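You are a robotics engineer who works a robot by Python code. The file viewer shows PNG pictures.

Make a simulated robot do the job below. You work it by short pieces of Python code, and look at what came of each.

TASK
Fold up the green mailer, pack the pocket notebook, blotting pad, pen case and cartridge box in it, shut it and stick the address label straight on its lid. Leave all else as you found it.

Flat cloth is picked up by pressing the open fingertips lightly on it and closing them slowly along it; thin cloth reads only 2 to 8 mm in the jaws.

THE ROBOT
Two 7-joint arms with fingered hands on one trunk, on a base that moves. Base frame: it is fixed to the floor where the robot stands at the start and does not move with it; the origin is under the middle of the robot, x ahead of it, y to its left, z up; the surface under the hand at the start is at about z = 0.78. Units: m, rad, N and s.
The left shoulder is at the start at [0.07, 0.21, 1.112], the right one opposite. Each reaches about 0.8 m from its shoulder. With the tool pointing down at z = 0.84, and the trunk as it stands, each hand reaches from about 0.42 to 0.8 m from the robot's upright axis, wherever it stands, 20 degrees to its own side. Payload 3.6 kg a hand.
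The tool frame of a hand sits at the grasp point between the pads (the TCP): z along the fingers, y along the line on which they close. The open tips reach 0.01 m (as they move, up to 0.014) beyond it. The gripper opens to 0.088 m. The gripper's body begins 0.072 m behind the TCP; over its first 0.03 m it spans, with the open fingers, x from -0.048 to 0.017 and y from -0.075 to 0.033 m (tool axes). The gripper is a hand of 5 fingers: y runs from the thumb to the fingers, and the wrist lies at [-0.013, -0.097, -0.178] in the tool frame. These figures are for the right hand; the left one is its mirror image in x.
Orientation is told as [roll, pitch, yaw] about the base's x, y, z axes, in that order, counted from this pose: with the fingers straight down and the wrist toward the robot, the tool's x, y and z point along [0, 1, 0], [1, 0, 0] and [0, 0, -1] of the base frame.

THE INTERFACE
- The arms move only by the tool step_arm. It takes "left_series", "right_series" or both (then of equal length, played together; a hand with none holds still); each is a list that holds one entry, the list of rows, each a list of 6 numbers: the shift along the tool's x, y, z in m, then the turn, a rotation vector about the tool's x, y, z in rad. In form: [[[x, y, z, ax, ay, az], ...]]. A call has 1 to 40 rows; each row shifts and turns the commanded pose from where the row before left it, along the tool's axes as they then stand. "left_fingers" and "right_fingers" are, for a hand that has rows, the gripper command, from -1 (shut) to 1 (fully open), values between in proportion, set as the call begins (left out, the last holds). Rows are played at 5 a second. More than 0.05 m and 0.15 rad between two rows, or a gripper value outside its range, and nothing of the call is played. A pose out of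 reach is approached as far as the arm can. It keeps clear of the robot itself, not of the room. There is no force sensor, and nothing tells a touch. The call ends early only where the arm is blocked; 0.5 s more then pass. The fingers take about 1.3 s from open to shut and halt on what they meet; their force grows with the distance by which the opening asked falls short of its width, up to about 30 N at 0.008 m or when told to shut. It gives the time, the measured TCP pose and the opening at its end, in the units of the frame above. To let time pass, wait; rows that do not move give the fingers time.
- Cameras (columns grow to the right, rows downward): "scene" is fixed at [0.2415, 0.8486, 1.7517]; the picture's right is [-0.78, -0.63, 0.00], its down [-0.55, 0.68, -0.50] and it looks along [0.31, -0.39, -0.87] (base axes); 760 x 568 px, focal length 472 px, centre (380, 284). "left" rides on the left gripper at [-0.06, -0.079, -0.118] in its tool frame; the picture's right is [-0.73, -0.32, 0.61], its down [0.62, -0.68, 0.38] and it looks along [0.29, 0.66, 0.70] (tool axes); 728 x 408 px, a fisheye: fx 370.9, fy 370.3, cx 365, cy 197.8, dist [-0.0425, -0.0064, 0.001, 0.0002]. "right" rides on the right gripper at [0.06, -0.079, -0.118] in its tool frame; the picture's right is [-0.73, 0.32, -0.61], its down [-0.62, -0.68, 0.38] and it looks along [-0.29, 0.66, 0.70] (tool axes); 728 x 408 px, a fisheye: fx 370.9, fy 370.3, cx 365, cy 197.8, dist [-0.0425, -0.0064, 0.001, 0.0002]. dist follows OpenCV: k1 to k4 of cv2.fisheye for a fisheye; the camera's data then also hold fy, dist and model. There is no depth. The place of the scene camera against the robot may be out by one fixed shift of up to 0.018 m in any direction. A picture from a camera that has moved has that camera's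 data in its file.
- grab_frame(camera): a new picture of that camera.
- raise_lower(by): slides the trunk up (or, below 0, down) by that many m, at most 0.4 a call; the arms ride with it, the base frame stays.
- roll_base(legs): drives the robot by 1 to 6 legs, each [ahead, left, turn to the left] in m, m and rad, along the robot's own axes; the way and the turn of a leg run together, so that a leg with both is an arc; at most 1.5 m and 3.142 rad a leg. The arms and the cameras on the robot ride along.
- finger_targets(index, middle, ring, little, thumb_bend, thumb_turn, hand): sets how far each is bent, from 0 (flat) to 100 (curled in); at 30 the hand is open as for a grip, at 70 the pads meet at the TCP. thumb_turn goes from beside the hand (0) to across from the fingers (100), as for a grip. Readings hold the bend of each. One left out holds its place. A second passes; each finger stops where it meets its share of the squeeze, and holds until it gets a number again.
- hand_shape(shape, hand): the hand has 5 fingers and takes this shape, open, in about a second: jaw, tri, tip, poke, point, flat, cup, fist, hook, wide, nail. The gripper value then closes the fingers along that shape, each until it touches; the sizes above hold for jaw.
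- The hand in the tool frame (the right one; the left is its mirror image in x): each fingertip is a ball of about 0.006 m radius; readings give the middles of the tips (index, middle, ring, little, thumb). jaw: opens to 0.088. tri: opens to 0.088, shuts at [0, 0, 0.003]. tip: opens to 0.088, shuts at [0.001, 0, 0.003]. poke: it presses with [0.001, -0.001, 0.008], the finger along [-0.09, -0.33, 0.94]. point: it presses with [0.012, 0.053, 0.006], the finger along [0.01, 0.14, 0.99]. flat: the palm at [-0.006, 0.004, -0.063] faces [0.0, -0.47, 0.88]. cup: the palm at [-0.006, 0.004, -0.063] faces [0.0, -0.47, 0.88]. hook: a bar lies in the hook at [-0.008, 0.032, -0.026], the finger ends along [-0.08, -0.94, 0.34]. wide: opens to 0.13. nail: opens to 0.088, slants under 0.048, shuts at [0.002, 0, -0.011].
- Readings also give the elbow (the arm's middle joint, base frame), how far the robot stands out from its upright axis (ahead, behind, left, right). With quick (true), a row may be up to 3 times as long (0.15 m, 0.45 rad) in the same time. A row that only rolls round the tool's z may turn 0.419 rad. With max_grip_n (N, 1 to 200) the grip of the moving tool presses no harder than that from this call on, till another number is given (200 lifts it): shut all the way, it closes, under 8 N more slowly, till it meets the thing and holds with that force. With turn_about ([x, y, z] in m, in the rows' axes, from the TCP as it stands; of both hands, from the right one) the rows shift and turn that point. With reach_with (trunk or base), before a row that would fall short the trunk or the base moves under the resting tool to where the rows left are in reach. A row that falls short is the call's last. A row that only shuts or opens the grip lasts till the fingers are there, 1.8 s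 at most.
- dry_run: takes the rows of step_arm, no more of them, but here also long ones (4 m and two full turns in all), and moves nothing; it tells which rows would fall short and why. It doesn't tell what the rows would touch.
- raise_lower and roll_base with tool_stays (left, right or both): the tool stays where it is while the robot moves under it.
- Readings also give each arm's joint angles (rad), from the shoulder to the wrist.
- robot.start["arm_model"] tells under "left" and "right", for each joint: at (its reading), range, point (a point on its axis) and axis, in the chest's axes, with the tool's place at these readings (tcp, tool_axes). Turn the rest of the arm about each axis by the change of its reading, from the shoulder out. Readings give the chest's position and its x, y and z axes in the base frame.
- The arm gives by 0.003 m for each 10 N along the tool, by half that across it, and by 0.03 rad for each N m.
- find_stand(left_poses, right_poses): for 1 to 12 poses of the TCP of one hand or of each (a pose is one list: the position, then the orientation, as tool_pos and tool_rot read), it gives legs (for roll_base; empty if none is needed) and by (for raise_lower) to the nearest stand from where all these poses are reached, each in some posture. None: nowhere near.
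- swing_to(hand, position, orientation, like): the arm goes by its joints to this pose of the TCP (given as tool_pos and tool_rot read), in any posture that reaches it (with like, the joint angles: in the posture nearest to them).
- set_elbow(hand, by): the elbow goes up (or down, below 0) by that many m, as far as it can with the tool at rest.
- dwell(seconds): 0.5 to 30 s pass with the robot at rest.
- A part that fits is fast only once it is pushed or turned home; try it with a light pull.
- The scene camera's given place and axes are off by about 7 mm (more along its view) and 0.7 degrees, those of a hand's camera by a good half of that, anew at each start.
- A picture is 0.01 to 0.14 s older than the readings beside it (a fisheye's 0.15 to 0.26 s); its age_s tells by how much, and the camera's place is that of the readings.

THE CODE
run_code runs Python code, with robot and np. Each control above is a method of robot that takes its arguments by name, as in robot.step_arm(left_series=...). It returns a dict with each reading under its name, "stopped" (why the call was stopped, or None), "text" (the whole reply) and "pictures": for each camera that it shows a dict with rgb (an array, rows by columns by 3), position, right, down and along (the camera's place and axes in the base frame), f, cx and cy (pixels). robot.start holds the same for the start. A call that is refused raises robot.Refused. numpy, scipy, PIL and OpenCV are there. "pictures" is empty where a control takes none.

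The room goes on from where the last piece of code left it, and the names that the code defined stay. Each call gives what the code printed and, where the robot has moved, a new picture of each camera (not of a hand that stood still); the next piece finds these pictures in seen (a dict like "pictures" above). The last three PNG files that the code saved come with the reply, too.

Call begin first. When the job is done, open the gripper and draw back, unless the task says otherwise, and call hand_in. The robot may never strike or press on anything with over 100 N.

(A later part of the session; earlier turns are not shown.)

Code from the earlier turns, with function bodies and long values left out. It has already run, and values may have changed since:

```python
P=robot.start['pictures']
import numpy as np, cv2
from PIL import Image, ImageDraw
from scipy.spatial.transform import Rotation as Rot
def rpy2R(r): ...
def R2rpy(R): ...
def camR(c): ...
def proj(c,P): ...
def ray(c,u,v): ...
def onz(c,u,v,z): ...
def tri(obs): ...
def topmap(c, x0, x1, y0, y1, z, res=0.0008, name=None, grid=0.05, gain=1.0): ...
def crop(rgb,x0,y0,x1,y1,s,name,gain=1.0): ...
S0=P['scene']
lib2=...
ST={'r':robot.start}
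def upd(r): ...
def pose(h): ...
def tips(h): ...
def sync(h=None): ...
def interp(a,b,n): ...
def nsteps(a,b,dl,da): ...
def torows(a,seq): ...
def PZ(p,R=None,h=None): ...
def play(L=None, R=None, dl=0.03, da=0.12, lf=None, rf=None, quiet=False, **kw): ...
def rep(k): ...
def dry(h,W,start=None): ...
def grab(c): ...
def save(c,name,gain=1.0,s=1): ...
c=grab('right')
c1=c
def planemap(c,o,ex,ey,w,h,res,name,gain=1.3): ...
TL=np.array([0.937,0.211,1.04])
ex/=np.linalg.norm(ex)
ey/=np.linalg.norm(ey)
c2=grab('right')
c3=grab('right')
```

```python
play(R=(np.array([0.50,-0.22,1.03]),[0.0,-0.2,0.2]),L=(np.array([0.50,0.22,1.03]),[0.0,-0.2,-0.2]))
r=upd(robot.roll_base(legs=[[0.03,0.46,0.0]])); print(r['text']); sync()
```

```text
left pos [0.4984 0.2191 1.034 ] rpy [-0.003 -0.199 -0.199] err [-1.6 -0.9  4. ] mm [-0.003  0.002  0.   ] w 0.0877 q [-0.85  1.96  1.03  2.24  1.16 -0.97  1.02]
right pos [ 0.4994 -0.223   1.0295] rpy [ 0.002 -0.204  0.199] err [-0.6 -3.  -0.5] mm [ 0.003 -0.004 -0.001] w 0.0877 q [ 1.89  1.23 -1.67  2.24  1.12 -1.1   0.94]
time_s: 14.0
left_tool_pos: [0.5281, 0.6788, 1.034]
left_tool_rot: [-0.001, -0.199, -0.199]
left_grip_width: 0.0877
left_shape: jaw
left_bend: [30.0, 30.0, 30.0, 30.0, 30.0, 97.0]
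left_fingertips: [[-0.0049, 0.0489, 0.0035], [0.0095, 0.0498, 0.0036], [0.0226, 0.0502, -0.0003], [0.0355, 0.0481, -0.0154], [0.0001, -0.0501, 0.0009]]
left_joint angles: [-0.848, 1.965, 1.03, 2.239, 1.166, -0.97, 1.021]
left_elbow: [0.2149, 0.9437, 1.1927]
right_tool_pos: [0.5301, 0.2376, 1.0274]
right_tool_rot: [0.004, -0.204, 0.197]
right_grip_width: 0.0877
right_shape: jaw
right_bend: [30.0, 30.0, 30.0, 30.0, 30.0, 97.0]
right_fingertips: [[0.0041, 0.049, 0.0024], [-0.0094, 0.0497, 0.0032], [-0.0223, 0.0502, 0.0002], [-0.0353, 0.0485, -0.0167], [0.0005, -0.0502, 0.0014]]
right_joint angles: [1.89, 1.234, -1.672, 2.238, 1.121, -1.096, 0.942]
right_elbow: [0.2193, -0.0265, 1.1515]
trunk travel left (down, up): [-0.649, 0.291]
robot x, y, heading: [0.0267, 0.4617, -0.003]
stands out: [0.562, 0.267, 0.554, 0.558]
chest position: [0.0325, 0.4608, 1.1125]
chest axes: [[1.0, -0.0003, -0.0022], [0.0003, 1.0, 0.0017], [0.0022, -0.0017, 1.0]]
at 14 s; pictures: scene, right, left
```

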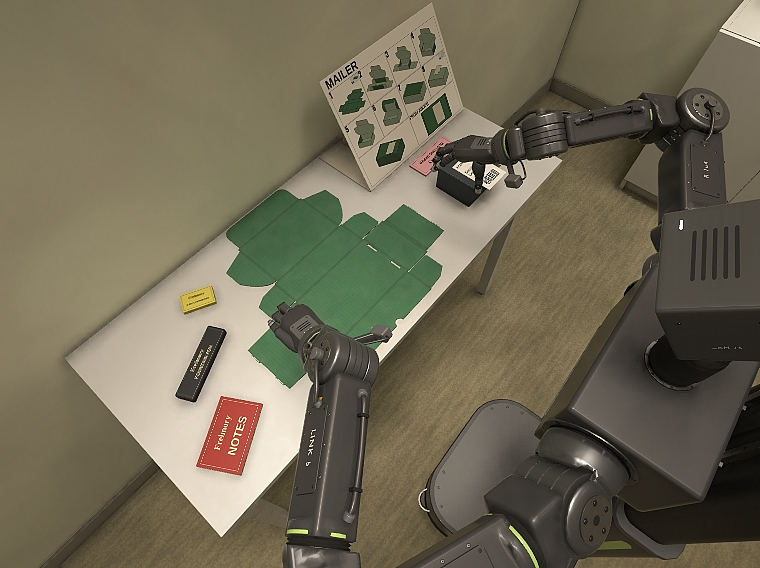

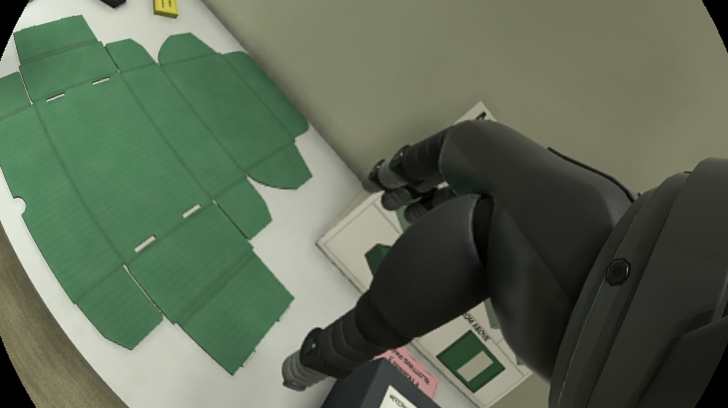

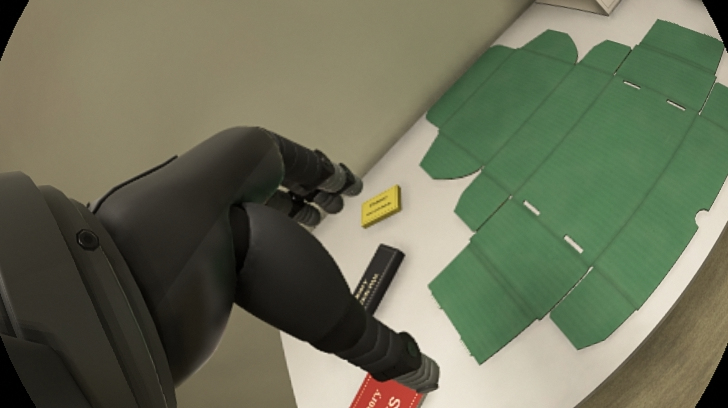

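```python
VIEWS=[]
def snap(h):
    c=dict(grab(h)); c['hand']=h
    if h!='scene': c['tool']=pose(h)
    return c
def both():
    upd(robot.dwell(seconds=0.5))
    VIEWS.append(snap('left')); VIEWS.append(snap('right'))
both()
Y0=0.46
for (x,dy,z,r) in [(0.56,0.16,0.88,(0,0.0,0.0)),(0.58,0.16,0.90,(0,0.15,-0.7)),(0.72,0.17,0.90,(0,0.1,-0.3)),(0.58,0.24,0.92,(0.3,-0.1,0.2))]:
    play(L=(np.array([x,Y0+dy,z]),[-r[0],r[1],r[2]]),R=(np.array([x,Y0-dy,z]),[r[0],r[1],-r[2]]))
    both()
ims=[np.hstack([VIEWS[i]['rgb'],VIEWS[i+1]['rgb']]) for i in range(2,10,2)]
Image.fromarray(np.vstack(ims).astype(np.uint8)).save('a.png')
```

```text
left pos [0.5601 0.6203 0.8801] rpy [ 0.    -0.002 -0.003] err [0.1 0.3 0.1] mm [-0.    -0.002 -0.003] w 0.0877 q [-1.13  2.44  0.83  2.02  0.93 -0.91  1.61]
right pos [0.5609 0.3006 0.8816] rpy [-0.004 -0.001 -0.002] err [0.9 0.6 1.6] mm [-0.004 -0.001 -0.002] w 0.0877 q [ 1.62  0.86 -1.8   2.02  0.87 -1.18  1.36]
left pos [0.5798 0.6207 0.8983] rpy [ 0.002  0.15  -0.702] err [-0.2  0.7 -1.7] mm [ 0.002 -0.001 -0.002] w 0.0877 q [-1.11  2.43  0.86  1.73  1.78 -0.65  0.19]
right pos [0.5797 0.3018 0.8996] rpy [-0.003  0.148  0.701] err [-0.3  1.8 -0.4] mm [-0.001 -0.003  0.001] w 0.0877 q [ 1.7   0.83 -1.8   1.73  1.52 -0.94  0.22]
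left pos [0.636  0.6246 0.8981] rpy [ 0.003  0.129 -0.542] err [-84.   -5.4  -1.9] mm [ 0.015  0.025 -0.242] w 0.0877 q [-1.15  2.55  0.82  1.51  1.85 -0.61  0.25]
right pos [0.6647 0.2961 0.8998] rpy [-0.006  0.121  0.459] err [-55.3   6.1  -0.2] mm [-0.013  0.017  0.16 ] w 0.0877 q [ 1.65  0.65 -1.77  1.37  1.5  -0.93  0.31]
left pos [0.5142 0.7269 0.9234] rpy [-0.287 -0.078 -0.042] err [-65.8  26.9   3.4] mm [ 0.011  0.023 -0.241] w 0.0877 q [-0.68  1.87  0.46  2.17  1.13 -0.56  1.13]
right pos [0.5347 0.2047 0.9228] rpy [ 0.287 -0.082 -0.039] err [-45.3 -15.3   2.8] mm [-0.011  0.019  0.16 ] w 0.0877 q [ 1.66  1.34 -1.78  2.14  1.03 -0.81  1.14]
at 26 s; pictures: scene, right, left, a.png
```

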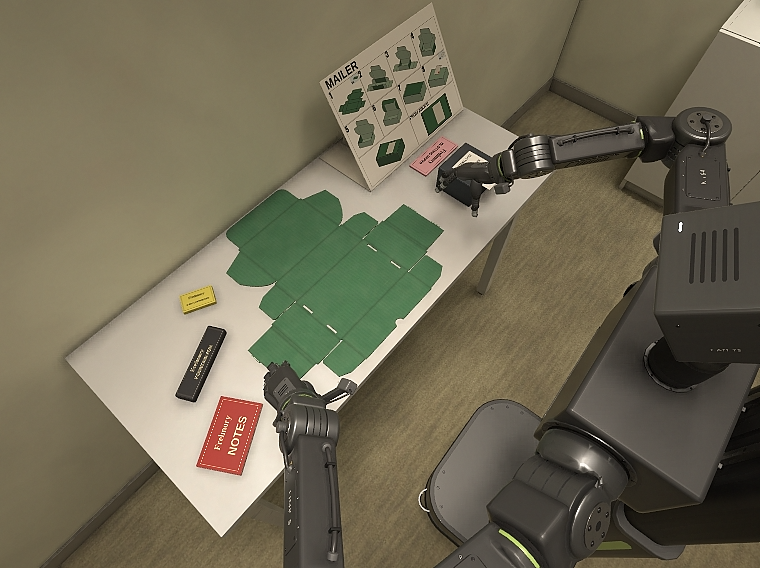

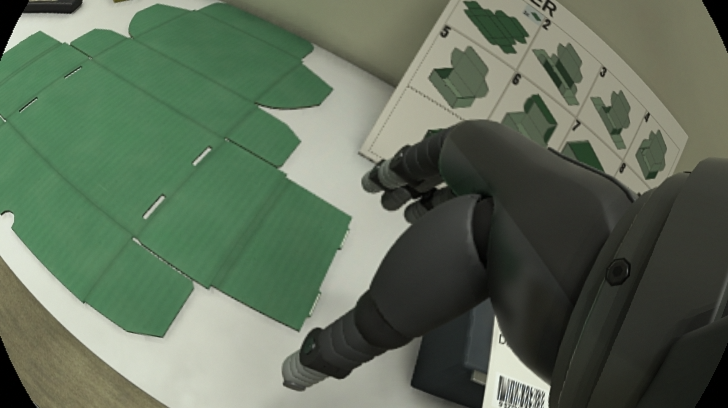

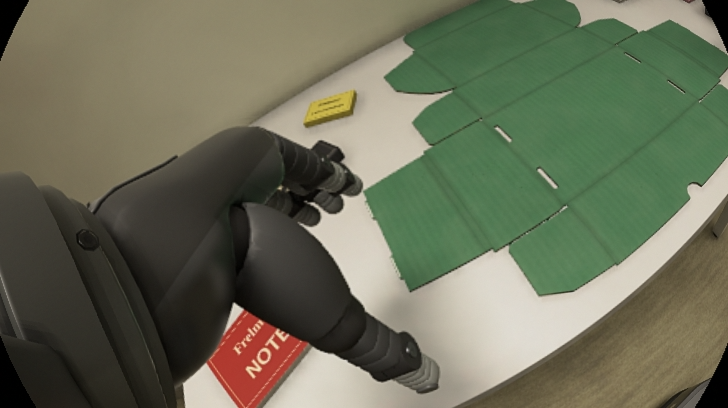

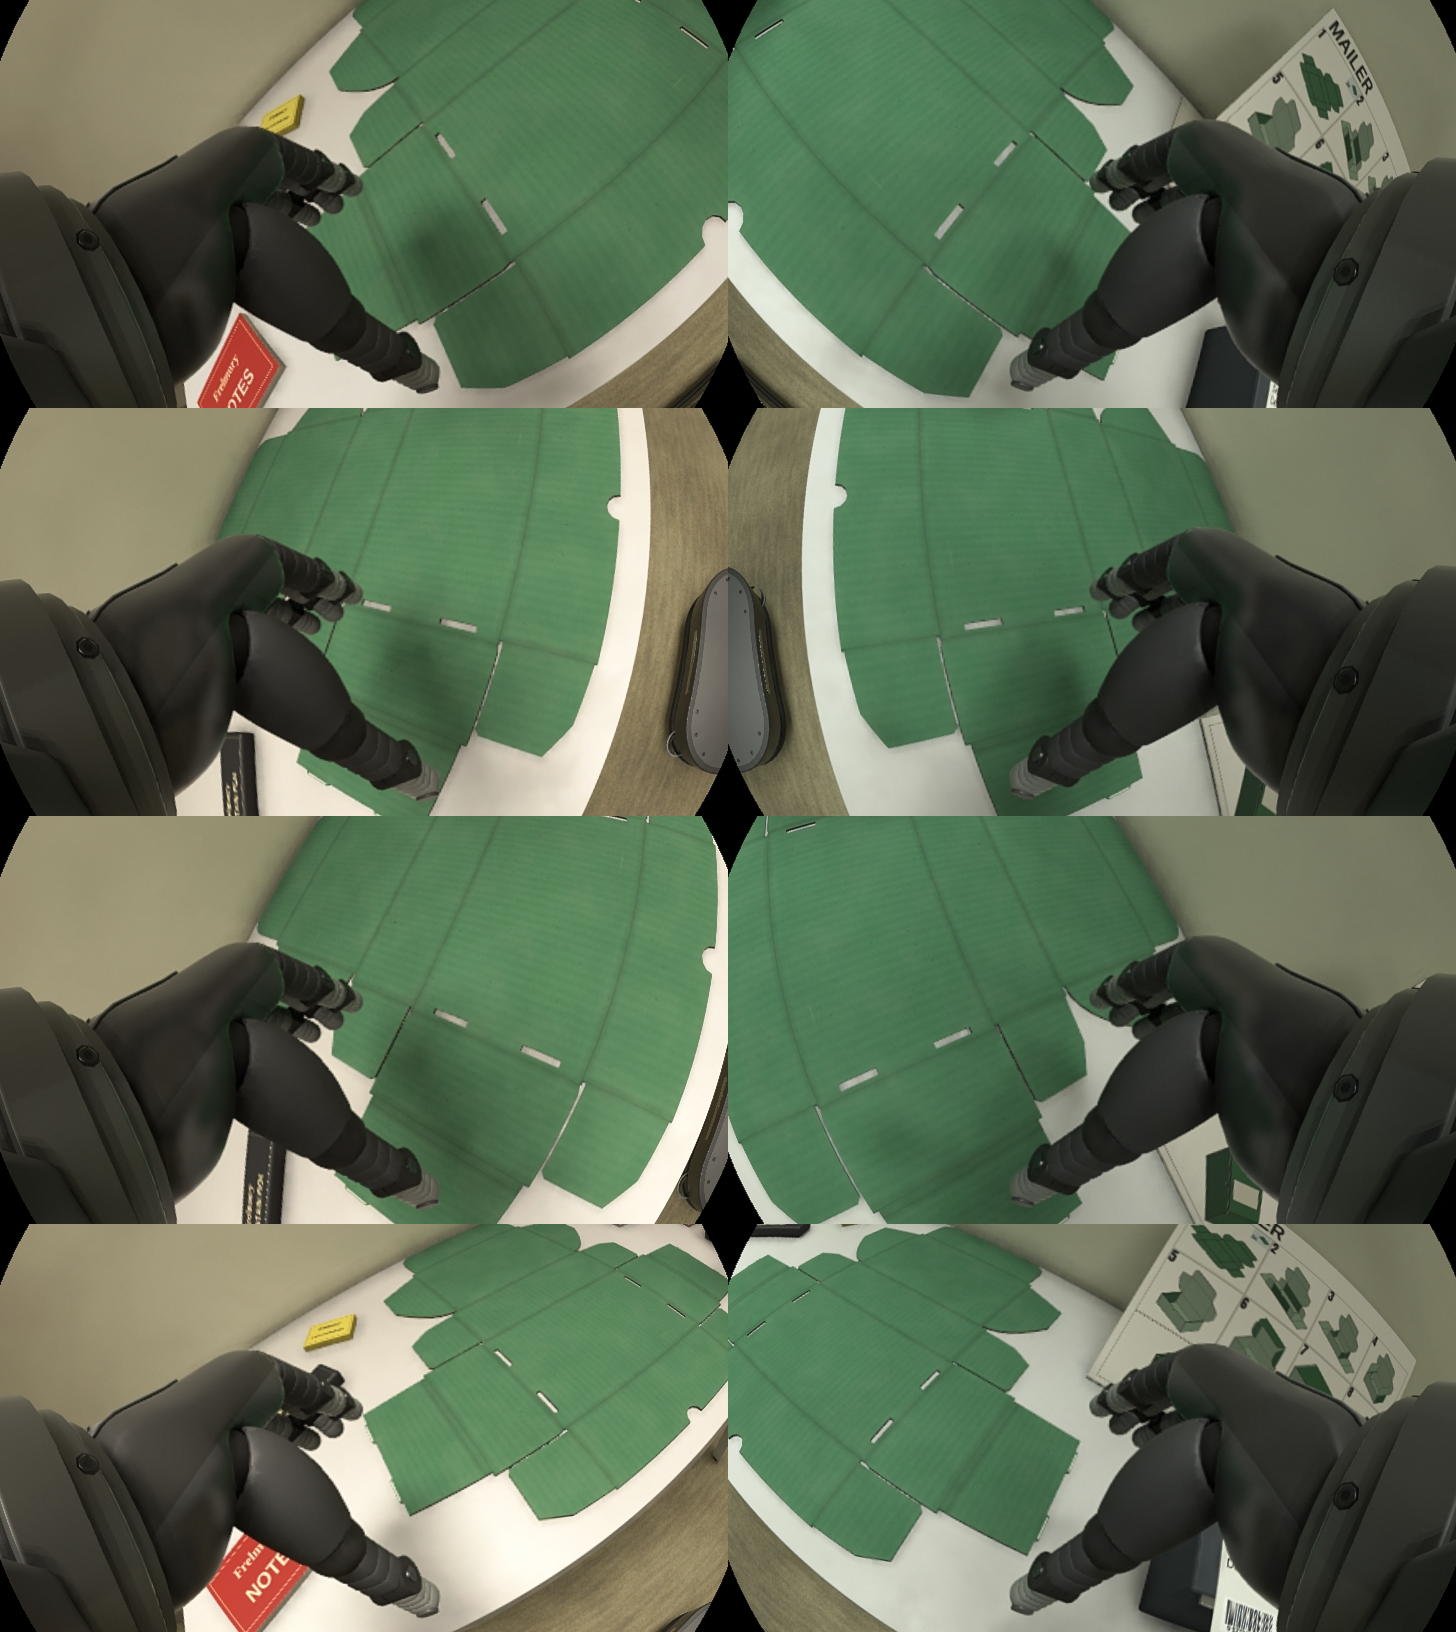

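```python
lib3=r'''
AM=robot.start['arm_model']
def chest():
    r=ST['r']; return np.array(r['chest position']), np.array(r['chest axes']).T
def fk_c(h,q,pts=False):
    m=AM[h]; T=np.eye(4); PP=[];AX=[]
    for i in range(7):
        a=np.array(m['axis'][i]); a/=np.linalg.norm(a); p=np.array(m['point'][i])
        PP.append(T[:3,:3]@p+T[:3,3]); AX.append(T[:3,:3]@a)
        Ri=Rot.from_rotvec(a*(q[i]-m['at'][i])).as_matrix(); Ti=np.eye(4); Ti[:3,:3]=Ri; Ti[:3,3]=p-Ri@p; T=T@Ti
    p=T[:3,:3]@np.array(m['tcp'])+T[:3,3]; R=T[:3,:3]@np.array(m['tool_axes']).T
    return (p,R,np.array(PP),np.array(AX)) if pts else (p,R)
def fk(h,q,ch=None):
    cp,cR=ch or chest(); p,R,PP,AX=fk_c(h,q,True); return cp+cR@p,cR@R,cp+PP@cR.T
def ik(h,p,R,q0,ch=None,it=80,null=0.0):
    cp,cR=ch or chest(); pc=cR.T@(np.asarray(p)-cp); Rc=cR.T@R; q=np.array(q0,float); rg=np.array(AM[h]['range'])
    mid=rg.mean(1); hw=(rg[:,1]-rg[:,0])/2
    for k in range(it):
        pp,RR,PP,AX=fk_c(h,q,True); e=np.r_[pc-pp,0.3*Rot.from_matrix(Rc@RR.T).as_rotvec()]
        J=np.vstack([np.cross(AX,pp-PP).T,0.3*AX.T])
        if np.linalg.norm(e)<2e-4 and (null==0 or k>it-15): break
        w=np.ones(7)
        for _ in range(3):
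            Jw=J*w; Ji=Jw.T@np.linalg.inv(Jw@Jw.T+2e-4*np.eye(6)); dq=Ji@e
            if null and k<it-20:
                u=(q-mid)/hw; g=-null*u**5; dq+= (np.eye(7)-Ji@Jw)@(g*w)
            hit=((q+dq<rg[:,0])|(q+dq>rg[:,1]))&(w>0)
            if not hit.any(): break
            w[hit]=0
        dq*=min(1,0.3/max(np.abs(dq).max(),1e-9)); q=np.clip(q+dq,rg[:,0],rg[:,1])
    pp,RR=fk_c(h,q); err=np.linalg.norm(np.r_[pc-pp,0.3*Rot.from_matrix(Rc@RR.T).as_rotvec()])
    return q,err,float(np.min(np.minimum(q-rg[:,0],rg[:,1]-q)))
def Q(h): return np.array(ST['r'][h+'_joint angles'])
'''
open('lib3.py','w').write(lib3); exec(lib3)
lib2=lib2.replace("""        if r.get('stopped'):
            print(r['text'][:600])""","""        LAST['text']=r['text']; head=r['text'].split('time_s')[0].strip()
        if head: print('MSG:',head[:500])
        bad=any(np.linalg.norm(pose(k)[0]-CMD[k][0])>0.012 or Rot.from_matrix(pose(k)[1]@CMD[k][1].T).magnitude()>0.08 for k in W)
        LAST['bad']=bool(bad or r.get('stopped'))
        if r.get('stopped') or bad:
            print('SHORT/STOP',r['text'][:200] if head else r['text'][-300:]); [rep(k) for k in W]""").replace("CMD={}","CMD={}\nLAST={}")
open('lib2.py','w').write(lib2); r_=ST['r']; exec(lib2); ST['r']=r_; sync()
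for h in ('left','right'):
    print(h,fk(h,Q(h))[0],pose(h)[0])
# mirror of the right posture
for sg in ([1,1,1,1,1,1,1],):
    qr=Q('right'); print(fk_c('right',qr)[0],fk_c('left',qr)[0], R2rpy(fk_c('right',qr)[1]), R2rpy(fk_c('left',qr)[1]))
```

```text
left [0.5128 0.7262 0.9243] [0.5144 0.7269 0.9232]
right [0.532  0.2038 0.9245] [0.5348 0.2047 0.9227]
[ 0.5004 -0.2573 -0.1876] [ 0.5004  0.2554 -0.1872] [ 0.2877 -0.0851 -0.0368] [-0.286  -0.0852  0.0366]
at 26 s; pictures: none, as the robot has not moved
```

```python
play(L=(np.array([0.50,0.72,1.03]),[0,-0.2,-0.1]),R=(np.array([0.50,0.20,1.03]),[0,-0.2,0.1]))
try:
    r=upd(robot.swing_to(hand='left',position=[0.50,0.72,1.03],orientation=[0,-0.2,-0.1],like=[float(x) for x in Q('right')])); print(r['text'])
except robot.Refused as e: print('refused',e)
sync()
```

```text
left pos [0.5    0.7213 1.0307] rpy [ 0.005 -0.197 -0.099] err [0.  1.3 0.7] mm [0.005 0.002 0.002] w 0.0877 q [-0.39  1.92  0.55  2.33  1.16 -0.93  1.09]
right pos [0.5011 0.2004 1.0304] rpy [-0.001 -0.204  0.1  ] err [1.1 0.4 0.4] mm [-0.001 -0.004 -0.   ] w 0.0877 q [ 1.87  1.38 -1.61  2.33  1.12 -1.17  0.95]
time_s: 31.1
left_tool_pos: [0.5, 0.7198, 1.0303]
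left_tool_rot: [-0.001, -0.203, -0.102]
left_grip_width: 0.0877
left_shape: jaw
left_bend: [30.0, 30.0, 30.0, 30.0, 30.0, 97.0]
left_fingertips: [[-0.0049, 0.0489, 0.0035], [0.0095, 0.0498, 0.0036], [0.0226, 0.0502, -0.0003], [0.0355, 0.0481, -0.0154], [0.0001, -0.0501, 0.0009]]
left_joint angles: [1.108, 1.34, -0.859, 2.353, 1.028, -1.274, 0.904]
left_elbow: [0.1884, 0.9677, 1.1058]
right_tool_pos: [0.5007, 0.2009, 1.0306]
right_tool_rot: [-0.003, -0.203, 0.102]
right_grip_width: 0.0877
right_shape: jaw
right_bend: [30.0, 30.0, 30.0, 30.0, 30.0, 97.0]
right_fingertips: [[0.0041, 0.049, 0.0024], [-0.0094, 0.0497, 0.0032], [-0.0223, 0.0502, 0.0002], [-0.0353, 0.0485, -0.0167], [0.0005, -0.0502, 0.0014]]
right_joint angles: [1.599, 1.389, -1.396, 2.346, 1.045, -1.171, 0.96]
right_elbow: [0.1825, -0.044, 1.1392]
trunk travel left (down, up): [-0.649, 0.291]
robot x, y, heading: [0.0267, 0.4618, -0.003]
stands out: [0.533, 0.267, 0.575, 0.573]
chest position: [0.0312, 0.4617, 1.133]
chest axes: [[1.0, -0.0003, -0.0019], [0.0003, 1.0, 0.0001], [0.0019, -0.0001, 1.0]]
at 31 s; pictures: scene, right, left
```

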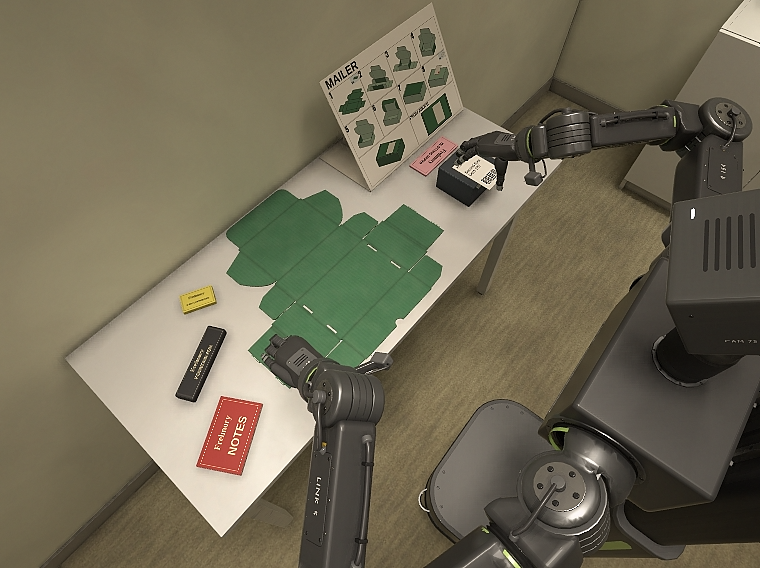

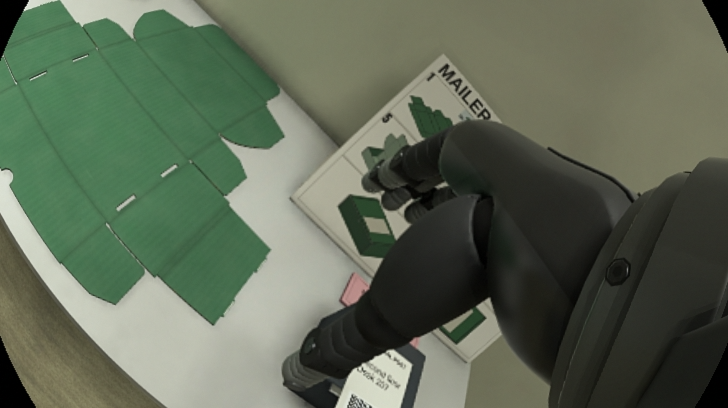

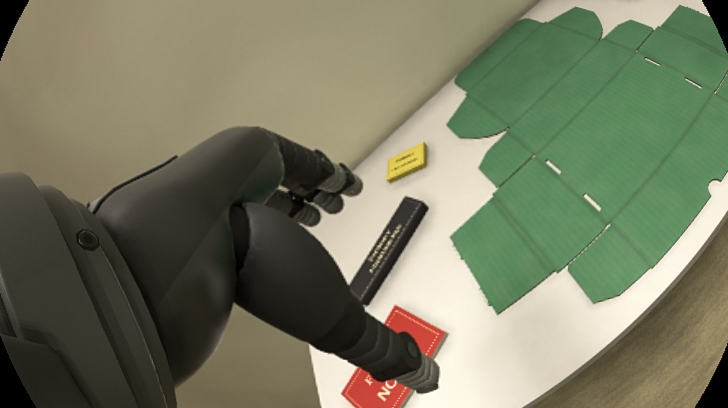

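```python
both()
topmap(VIEWS[0],0.45,1.0,0.15,0.78,0.782,0.0005,'a.png',0.02,1.2)
topmap(VIEWS[1],0.45,1.0,0.15,0.78,0.782,0.0005,'b.png',0.02,1.2)
topmap(VIEWS[6],0.47,0.8,0.45,0.78,0.782,0.0003,'c.png',0.02,1.2)
```

```text
at 32 s; pictures: scene, a.png, b.png, c.png
```

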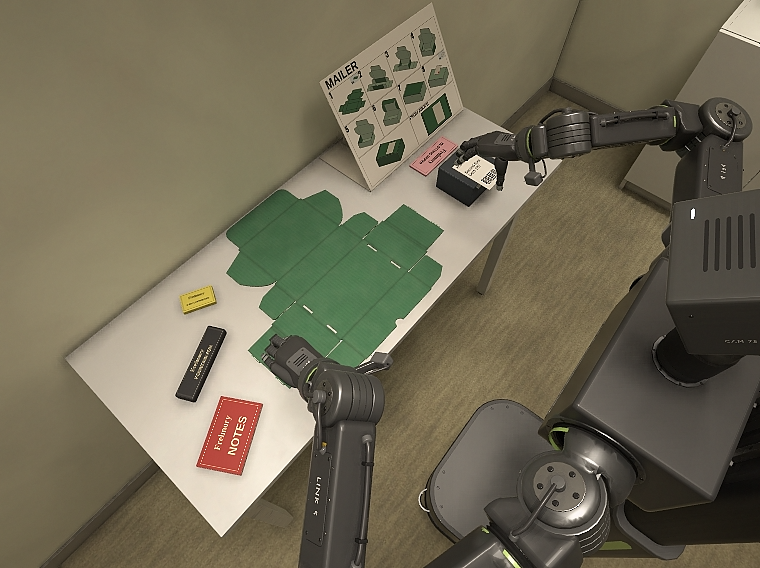

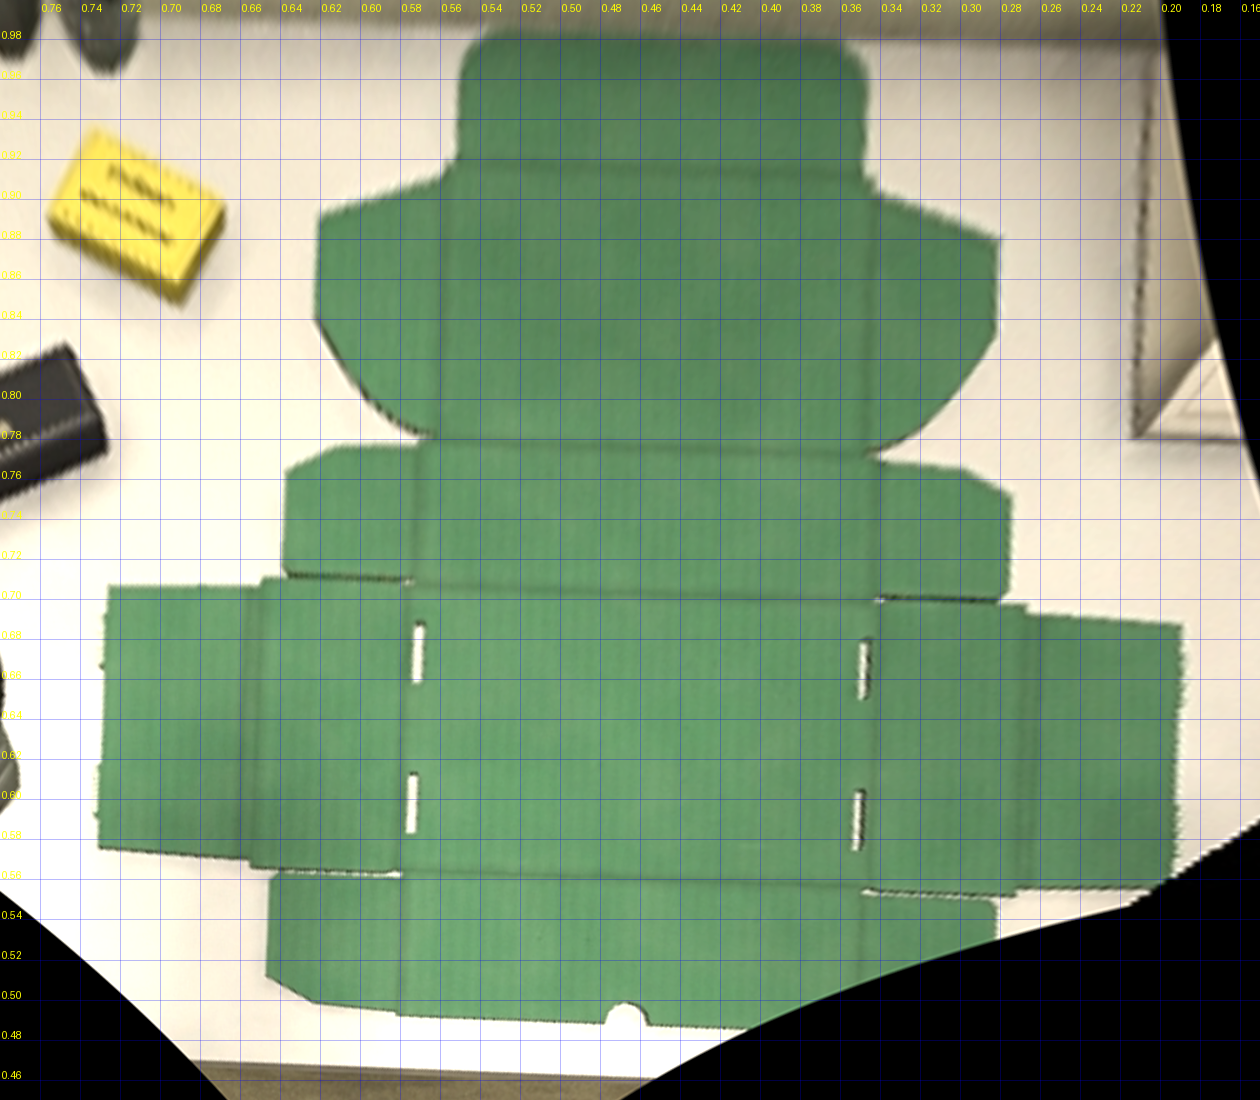

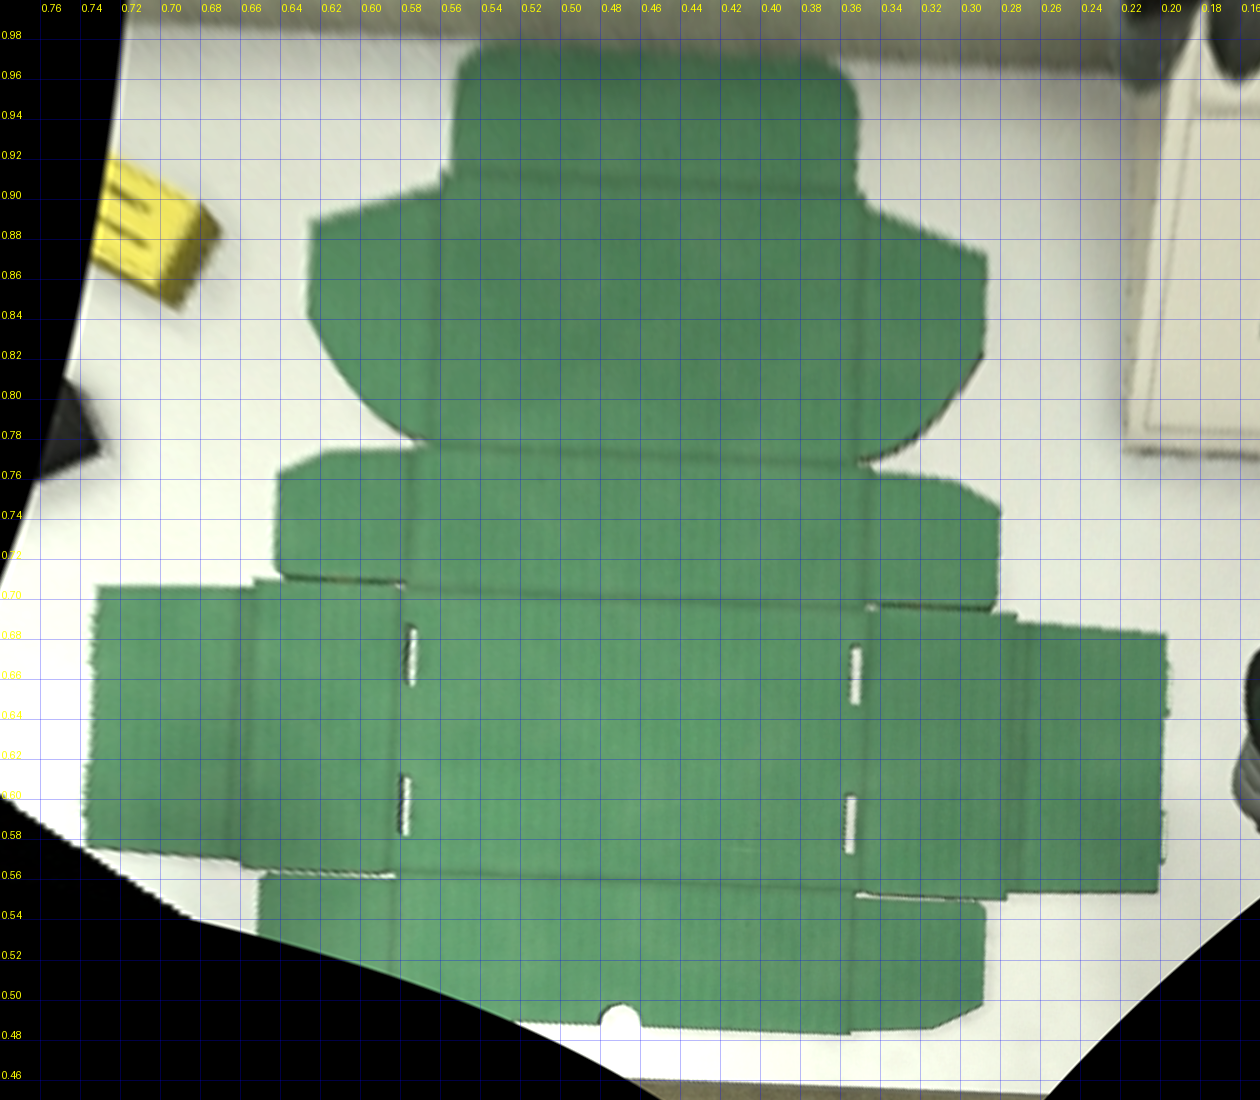

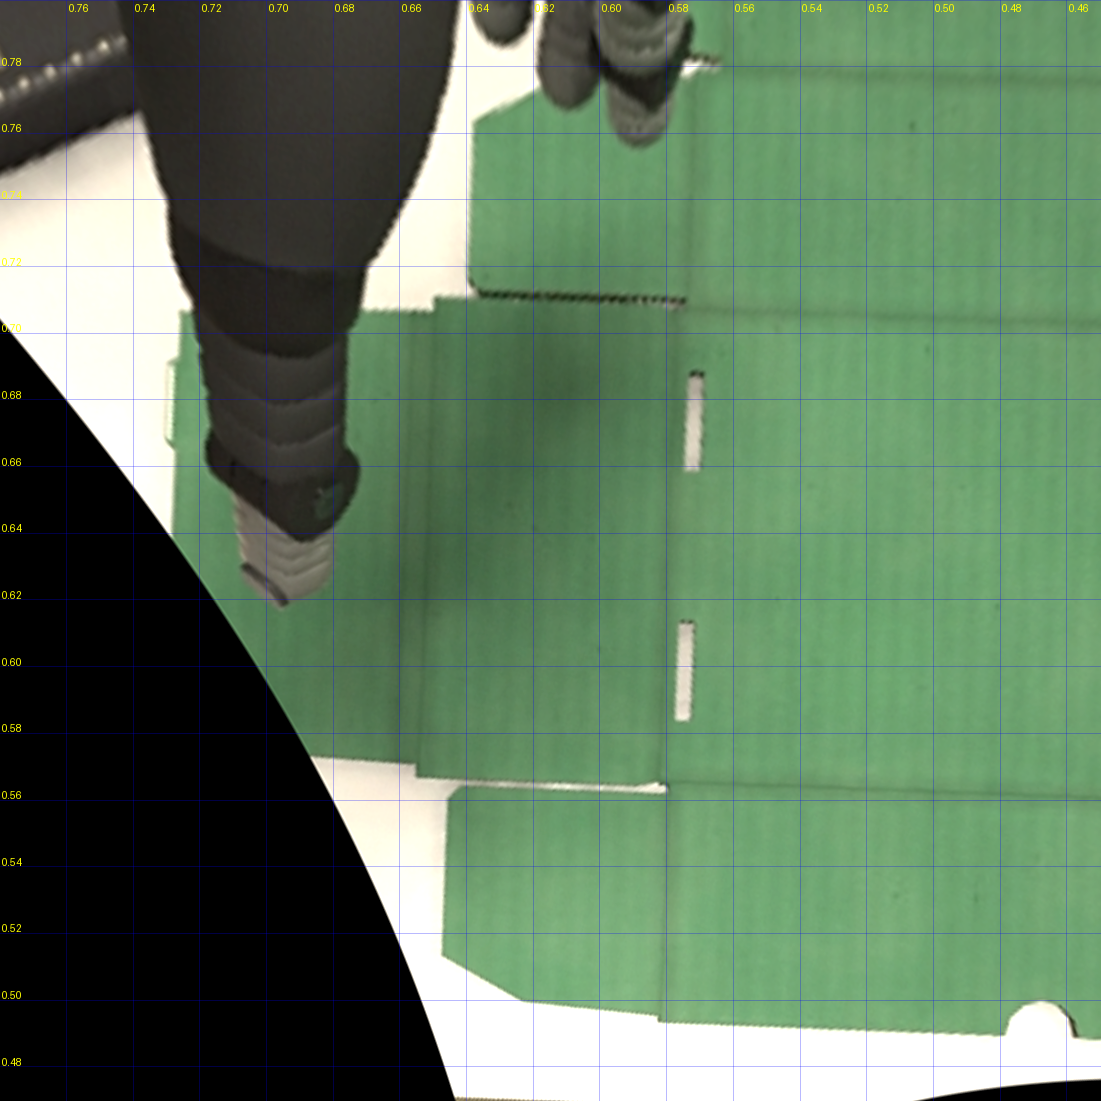

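```python
from scipy.optimize import least_squares
def px2w(u,v): return (1.0-v*0.0005,0.78-u*0.0005)
feats=[px2w(*p) for p in [(418,653),(412,803),(864,670),(858,820),(626,1012),(266,976),(315,1003),(98,848),(108,587),(286,470),(320,214),(316,318),(1000,237),(997,335),(1012,494),(1183,625),(440,178),(875,192),(250,863),(262,582),(1027,608),(1016,892)]]
def greenness(im):
    im=im.astype(np.float32); return (im[...,1]-0.5*(im[...,0]+im[...,2]))/(im.sum(-1)+30)
def bright(im):
    g=im.astype(np.float32)[...,0]; return g
S0['hand']='scene'
allv=VIEWS+[S0]
def patch(c,f,hw,z=0.782): return topmap(c,f[0]-hw,f[0]+hw,f[1]-hw,f[1]+hw,z,0.0004)
obs=[]
for j,f in enumerate(feats):
    T=cv2.GaussianBlur(bright(patch(VIEWS[0],f,0.02)),(0,0),1.5)
    for i,c in enumerate(allv):
        uv=proj(c,[f[0],f[1],0.782]); H,W=c['rgb'].shape[:2]
        if not(15<uv[0]<W-15 and 15<uv[1]<H-15): continue
        I=cv2.GaussianBlur(bright(patch(c,f,0.036)),(0,0),1.5)
        m=cv2.matchTemplate(I,T,cv2.TM_CCOEFF_NORMED); _,mx,_,loc=cv2.minMaxLoc(m)
        if mx<0.85: continue
        dx=-(loc[1]-40)*0.0004; dy=-(loc[0]-40)*0.0004
        obs.append((i,j,proj(c,[f[0]+dx,f[1]+dy,0.782]),mx))
print(len(obs),[sum(1 for o in obs if o[0]==i) for i in range(len(allv))])
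def corr(c,x):
    d=dict(c); Rc=camR(c); Rn=Rot.from_rotvec(x[3:]).as_matrix()@Rc
    d['position']=np.asarray(c['position'])+Rc.T@x[:3]; d['right'],d['down'],d['along']=Rn; return d
idx={'left':0,'right':1,'scene':2}
nf=len(feats); nv=len(allv)
def resid(x):
    z=x[18]; pts=x[19:19+2*nf].reshape(-1,2); nz=x[19+2*nf:].reshape(-1,6)
    cs=[corr(c,x[6*idx[c['hand']]:6*idx[c['hand']]+6]+nz[i]) for i,c in enumerate(allv)]
    r=[(proj(cs[i],[pts[j,0],pts[j,1],z])-uv)/0.7 for i,j,uv,mx in obs]
    pri=np.r_[x[0:3]/0.003,x[3:6]/0.006,x[6:9]/0.003,x[9:12]/0.006,x[12:15]/0.012,x[15:18]/0.012,(nz/np.array([.0006]*3+[.002]*3)).ravel(),(pts-np.array(feats)).ravel()/0.05]
    return np.r_[np.concatenate(r),pri]
x0=np.r_[np.zeros(18),0.782,np.array(feats).ravel(),np.zeros(6*nv)]
sol=least_squares(resid,x0,loss='soft_l1',x_scale=0.003,max_nfev=30)
X=sol.x; print(X[:18].reshape(3,6),X[18]); rr=resid(X)[:2*len(obs)]*0.7; print('rms px',np.sqrt(np.mean(rr**2)),np.median(np.abs(rr)))
print(X[19:19+2*nf].reshape(-1,2))
cov=np.linalg.inv(sol.jac.T@sol.jac); print(np.sqrt(np.diag(cov))[:21])
```

```text
158 [21, 19, 8, 5, 7, 6, 6, 4, 17, 12, 17, 14, 22]
[[ 0.0005 -0.0015 -0.0007  0.0062  0.0017 -0.0029]
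 [ 0.0019  0.0009 -0.0009  0.0004 -0.0084  0.0059]
 [ 0.0033  0.0002  0.0021  0.002  -0.0004 -0.0053]] 0.7787775896863592
rms px 1.082581951611392 0.13678119150478096
[[0.6748 0.5713]
 [0.5995 0.5738]
 [0.6664 0.3472]
 [0.5913 0.3498]
 [0.4949 0.4659]
 [0.5127 0.6478]
 [0.499  0.6229]
 [0.5774 0.7326]
 [0.7086 0.7279]
 [0.7669 0.6386]
 [0.8954 0.6217]
 [0.8442 0.6235]
 [0.8833 0.2803]
 [0.8317 0.2822]
 [0.7543 0.2745]
 [0.6889 0.189 ]
 [0.9134 0.5612]
 [0.906  0.3426]
 [0.5694 0.6558]
 [0.7109 0.6499]
 [0.6973 0.2661]
 [0.5548 0.2718]]
[0.0013 0.0013 0.0016 0.0027 0.0026 0.0028 0.0014 0.0012 0.0016 0.0026 0.0028 0.0028 0.006  0.006  0.0043 0.0054 0.0055 0.0042 0.0016 0.0014 0.0011]
at 32 s; pictures: none, as the robot has not moved
```

```python
CORR={h:X[6*i:6*i+6].copy() for h,i in idx.items()}
lib4=r'''
def snap(h):
    c=dict(grab(h)); c=corr(c,CORR[h]); c['hand']=h
    if h!='scene': c['tool']=pose(h)
    return c
def Rz(a): return Rot.from_euler('z',a).as_matrix()
def Ry(a): return Rot.from_euler('y',a).as_matrix()
def Rx(a): return Rot.from_euler('x',a).as_matrix()
def B(x,y=None,z=None):
    v=np.asarray(x,float) if y is None else np.array([x,y,z],float)
    return BOX['o']+v@Rz(BOX['yaw']).T
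def Bi(p): return (np.asarray(p)-BOX['o'])@Rz(BOX['yaw'])
def BR(R): return Rz(BOX['yaw'])@R
def boxmap(c,x0,x1,y0,y1,z,res=0.0005,name=None,grid=0.02,gain=1.2):
    xs=np.arange(x1,x0,-res); ys=np.arange(y1,y0,-res)
    X_,Y_=np.meshgrid(xs,ys,indexing='ij'); uv=proj(c,B(np.stack([X_,Y_,np.full_like(X_,z)],-1))).astype(np.float32)
    im=cv2.remap(np.asarray(c['rgb']).astype(np.uint8),uv[...,0],uv[...,1],cv2.INTER_CUBIC)
    im=np.clip(im*gain,0,255).astype(np.uint8)
    I=Image.fromarray(im); d=ImageDraw.Draw(I,'RGBA')
    if grid:
        for x in np.arange(np.ceil(x0/grid)*grid,x1,grid):
            r=(x1-x)/res; d.line([(0,r),(I.width,r)],fill=(0,0,255,60)); d.text((2,r-11),'%.0f'%(x*1000),fill=(255,0,0,255))
        for y in np.arange(np.ceil(y0/grid)*grid,y1,grid):
            q=(y1-y)/res; d.line([(q,0),(q,I.height)],fill=(0,0,255,60)); d.text((q+2,2),'%.0f'%(y*1000),fill=(255,0,0,255))
    if name: I.save(name)
    return I
'''
open('lib4.py','w').write(lib4); exec(lib4)
BOX={'o':np.array([0.633,0.4605,0.779]),'yaw':-0.036}
CV=[corr(c,CORR[c['hand']]) for c in allv]
boxmap(CV[0],-0.18,0.37,-0.3,0.3,0,0.0004,'a.png')
boxmap(CV[9],-0.18,0.1,-0.3,0.0,0,0.00025,'b.png',0.01)
```

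```text
at 32 s; pictures: a.png, b.png
```

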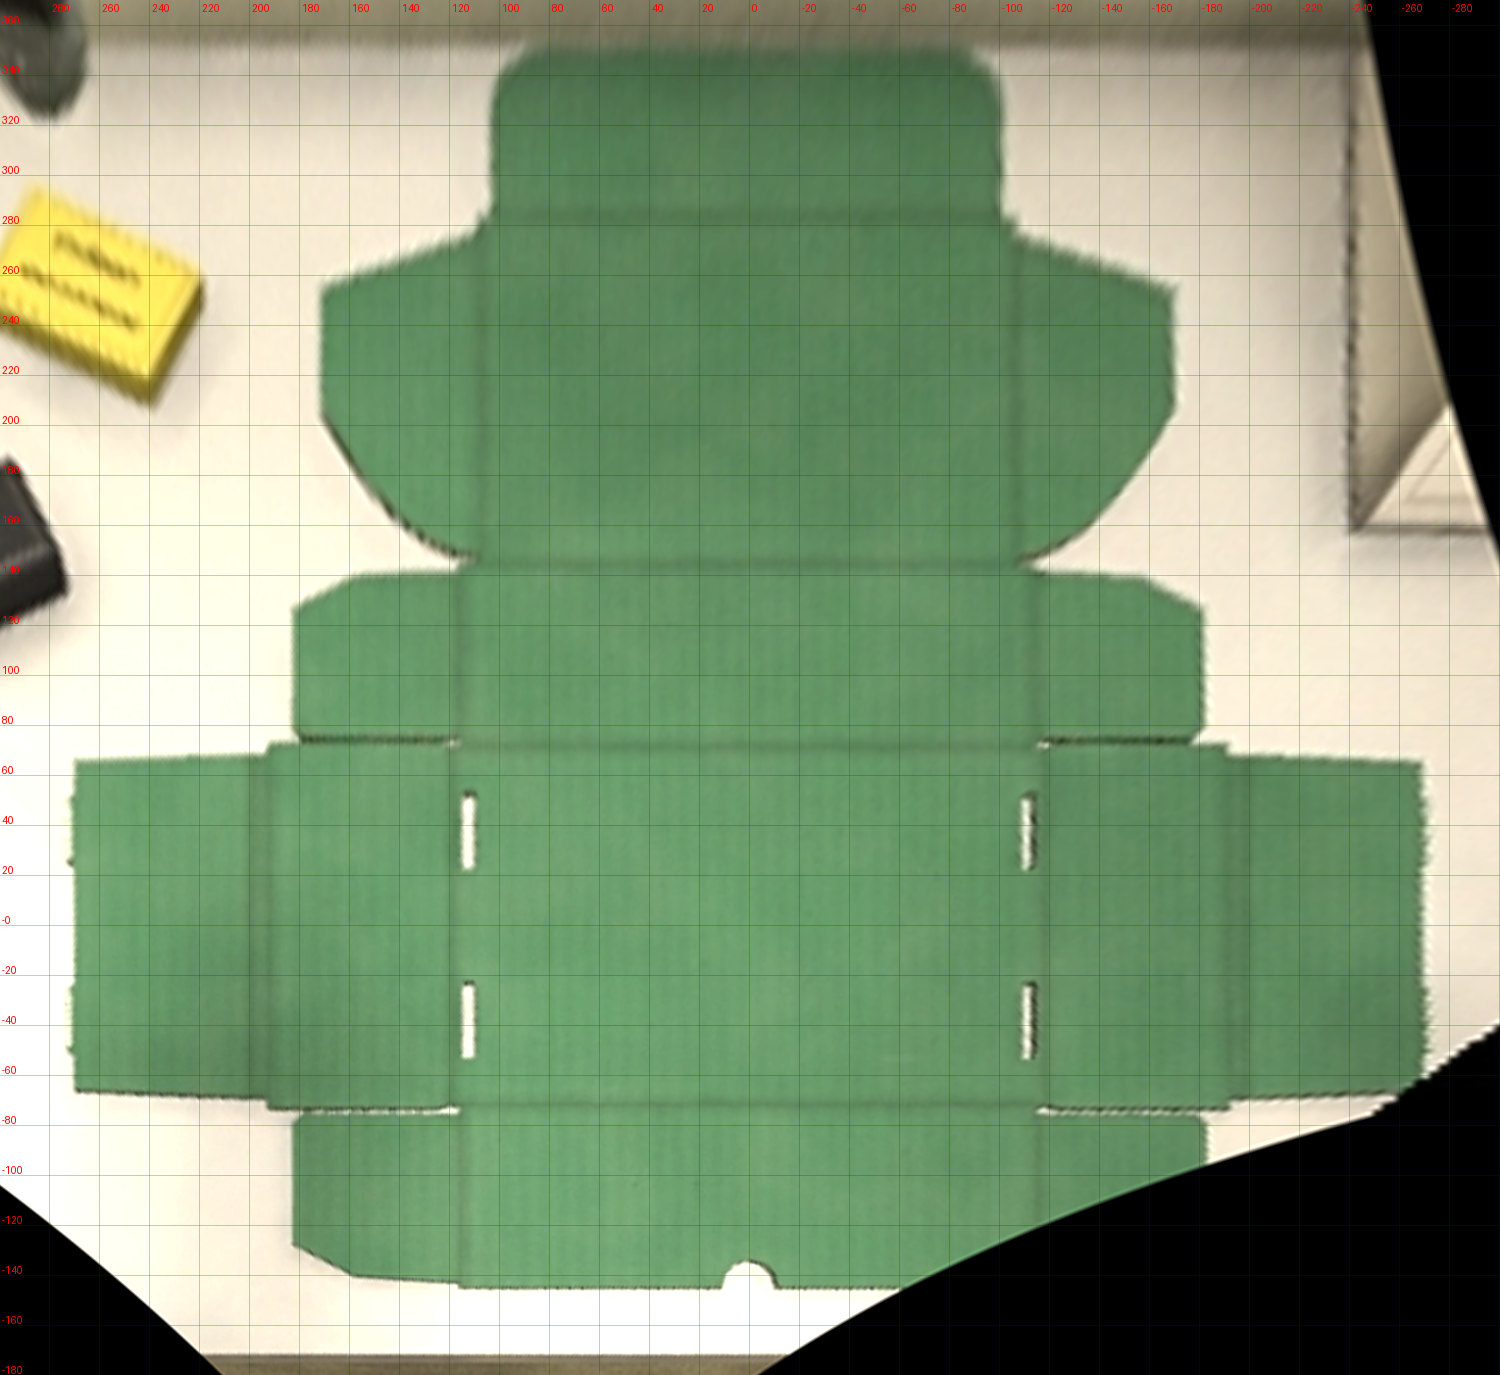

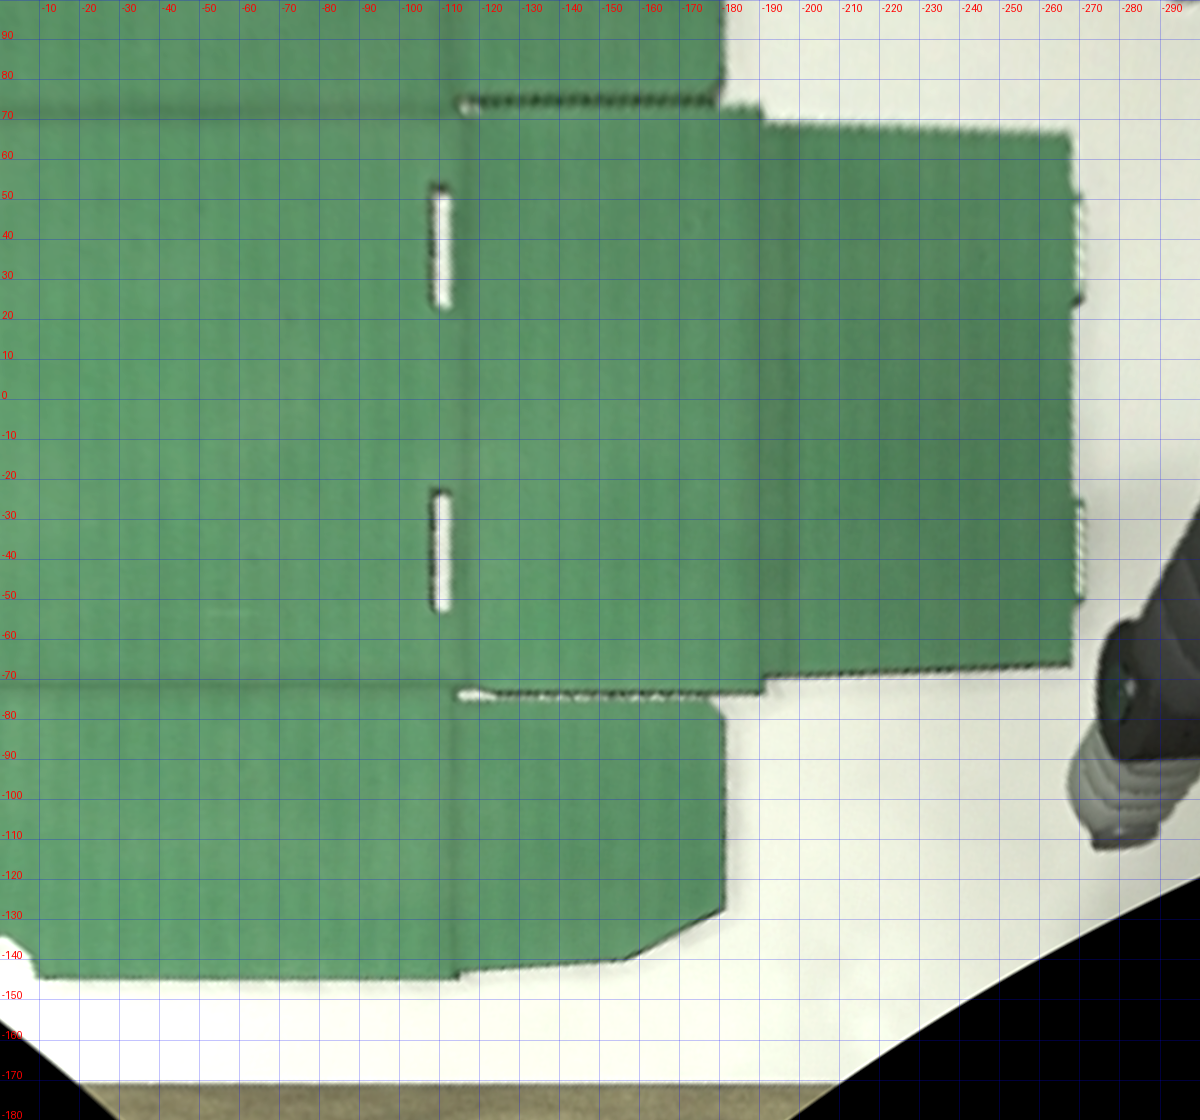

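```python
play(L=(np.array([0.50,0.66,0.99]),[0,-0.3,-0.6]),R=(np.array([0.60,0.40,0.95]),[0,-0.2,0.0]))
FT={}
ims=[]
for b in (0,15,30,50,70,85,100):
    r=upd(robot.finger_targets(hand='right',index=b,middle=b,ring=b,little=b,thumb_bend=min(b,30),thumb_turn=0))
    r=upd(robot.dwell(seconds=0.5))
    FT[b]=np.array(r['right_fingertips']); print(b,r['right_bend'],r['right_fingertips'])
    if b in (0,30,70,100): ims.append(snap('left')['rgb'])
Image.fromarray(np.vstack([np.hstack(ims[:2]),np.hstack(ims[2:])]).astype(np.uint8)).save('a.png')
```

```text
left pos [0.4992 0.6598 0.9897] rpy [-0.003 -0.3   -0.596] err [-0.8 -0.2 -0.3] mm [-0.002  0.002  0.003] w 0.0877 q [ 0.92  1.33 -0.87  2.31  1.15 -0.83  0.44]
right pos [0.602  0.3994 0.9509] rpy [ 0.002 -0.203  0.001] err [ 2.  -0.6  0.9] mm [ 0.002 -0.003  0.001] w 0.0877 q [ 1.41  0.57 -1.46  1.91  0.62 -1.43  1.36]
0 [1.0, 0.0, 0.0, 0.0, 16.0, 17.0] [[0.0092, 0.0796, -0.0176], [-0.0087, 0.0887, -0.0162], [-0.027, 0.0819, -0.0197], [-0.046, 0.0647, -0.0328], [0.0849, -0.0432, -0.0527]]
15 [14.0, 15.0, 15.0, 15.0, 16.0, 2.0] [[0.0072, 0.0666, -0.0069], [-0.0087, 0.0712, -0.0028], [-0.0253, 0.0683, -0.0082], [-0.0399, 0.0573, -0.0226], [0.091, -0.0336, -0.0718]]
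30 [30.0, 30.0, 30.0, 29.0, 34.0, 2.0] [[0.0048, 0.0484, 0.0019], [-0.0094, 0.0501, 0.0032], [-0.0225, 0.0495, -0.0003], [-0.0371, 0.0475, -0.0154], [0.0902, -0.0239, -0.0676]]
50 [49.0, 49.0, 50.0, 50.0, 34.0, 2.0] [[0.0049, 0.0277, 0.0033], [-0.0084, 0.0283, 0.0044], [-0.0235, 0.0279, 0.0001], [-0.0352, 0.0303, -0.01], [0.0902, -0.0239, -0.0676]]
70 [70.0, 70.0, 70.0, 68.0, 34.0, 2.0] [[0.0046, 0.0062, 0.0027], [-0.0087, 0.0062, 0.003], [-0.0232, 0.0075, 0.0], [-0.0345, 0.01, -0.0097], [0.0905, -0.0242, -0.066]]
85 [85.0, 85.0, 86.0, 84.0, 34.0, 2.0] [[0.004, -0.013, -0.0202], [-0.0078, -0.011, -0.0227], [-0.0206, -0.0129, -0.0281], [-0.0296, -0.0118, -0.0296], [0.0905, -0.0242, -0.066]]
100 [100.0, 100.0, 100.0, 100.0, 34.0, 2.0] [[0.0039, -0.0058, -0.0478], [-0.0087, -0.0061, -0.0478], [-0.0219, -0.0076, -0.0521], [-0.0302, -0.008, -0.056], [0.0905, -0.0242, -0.066]]
at 47 s; pictures: scene, right, left, a.png
```

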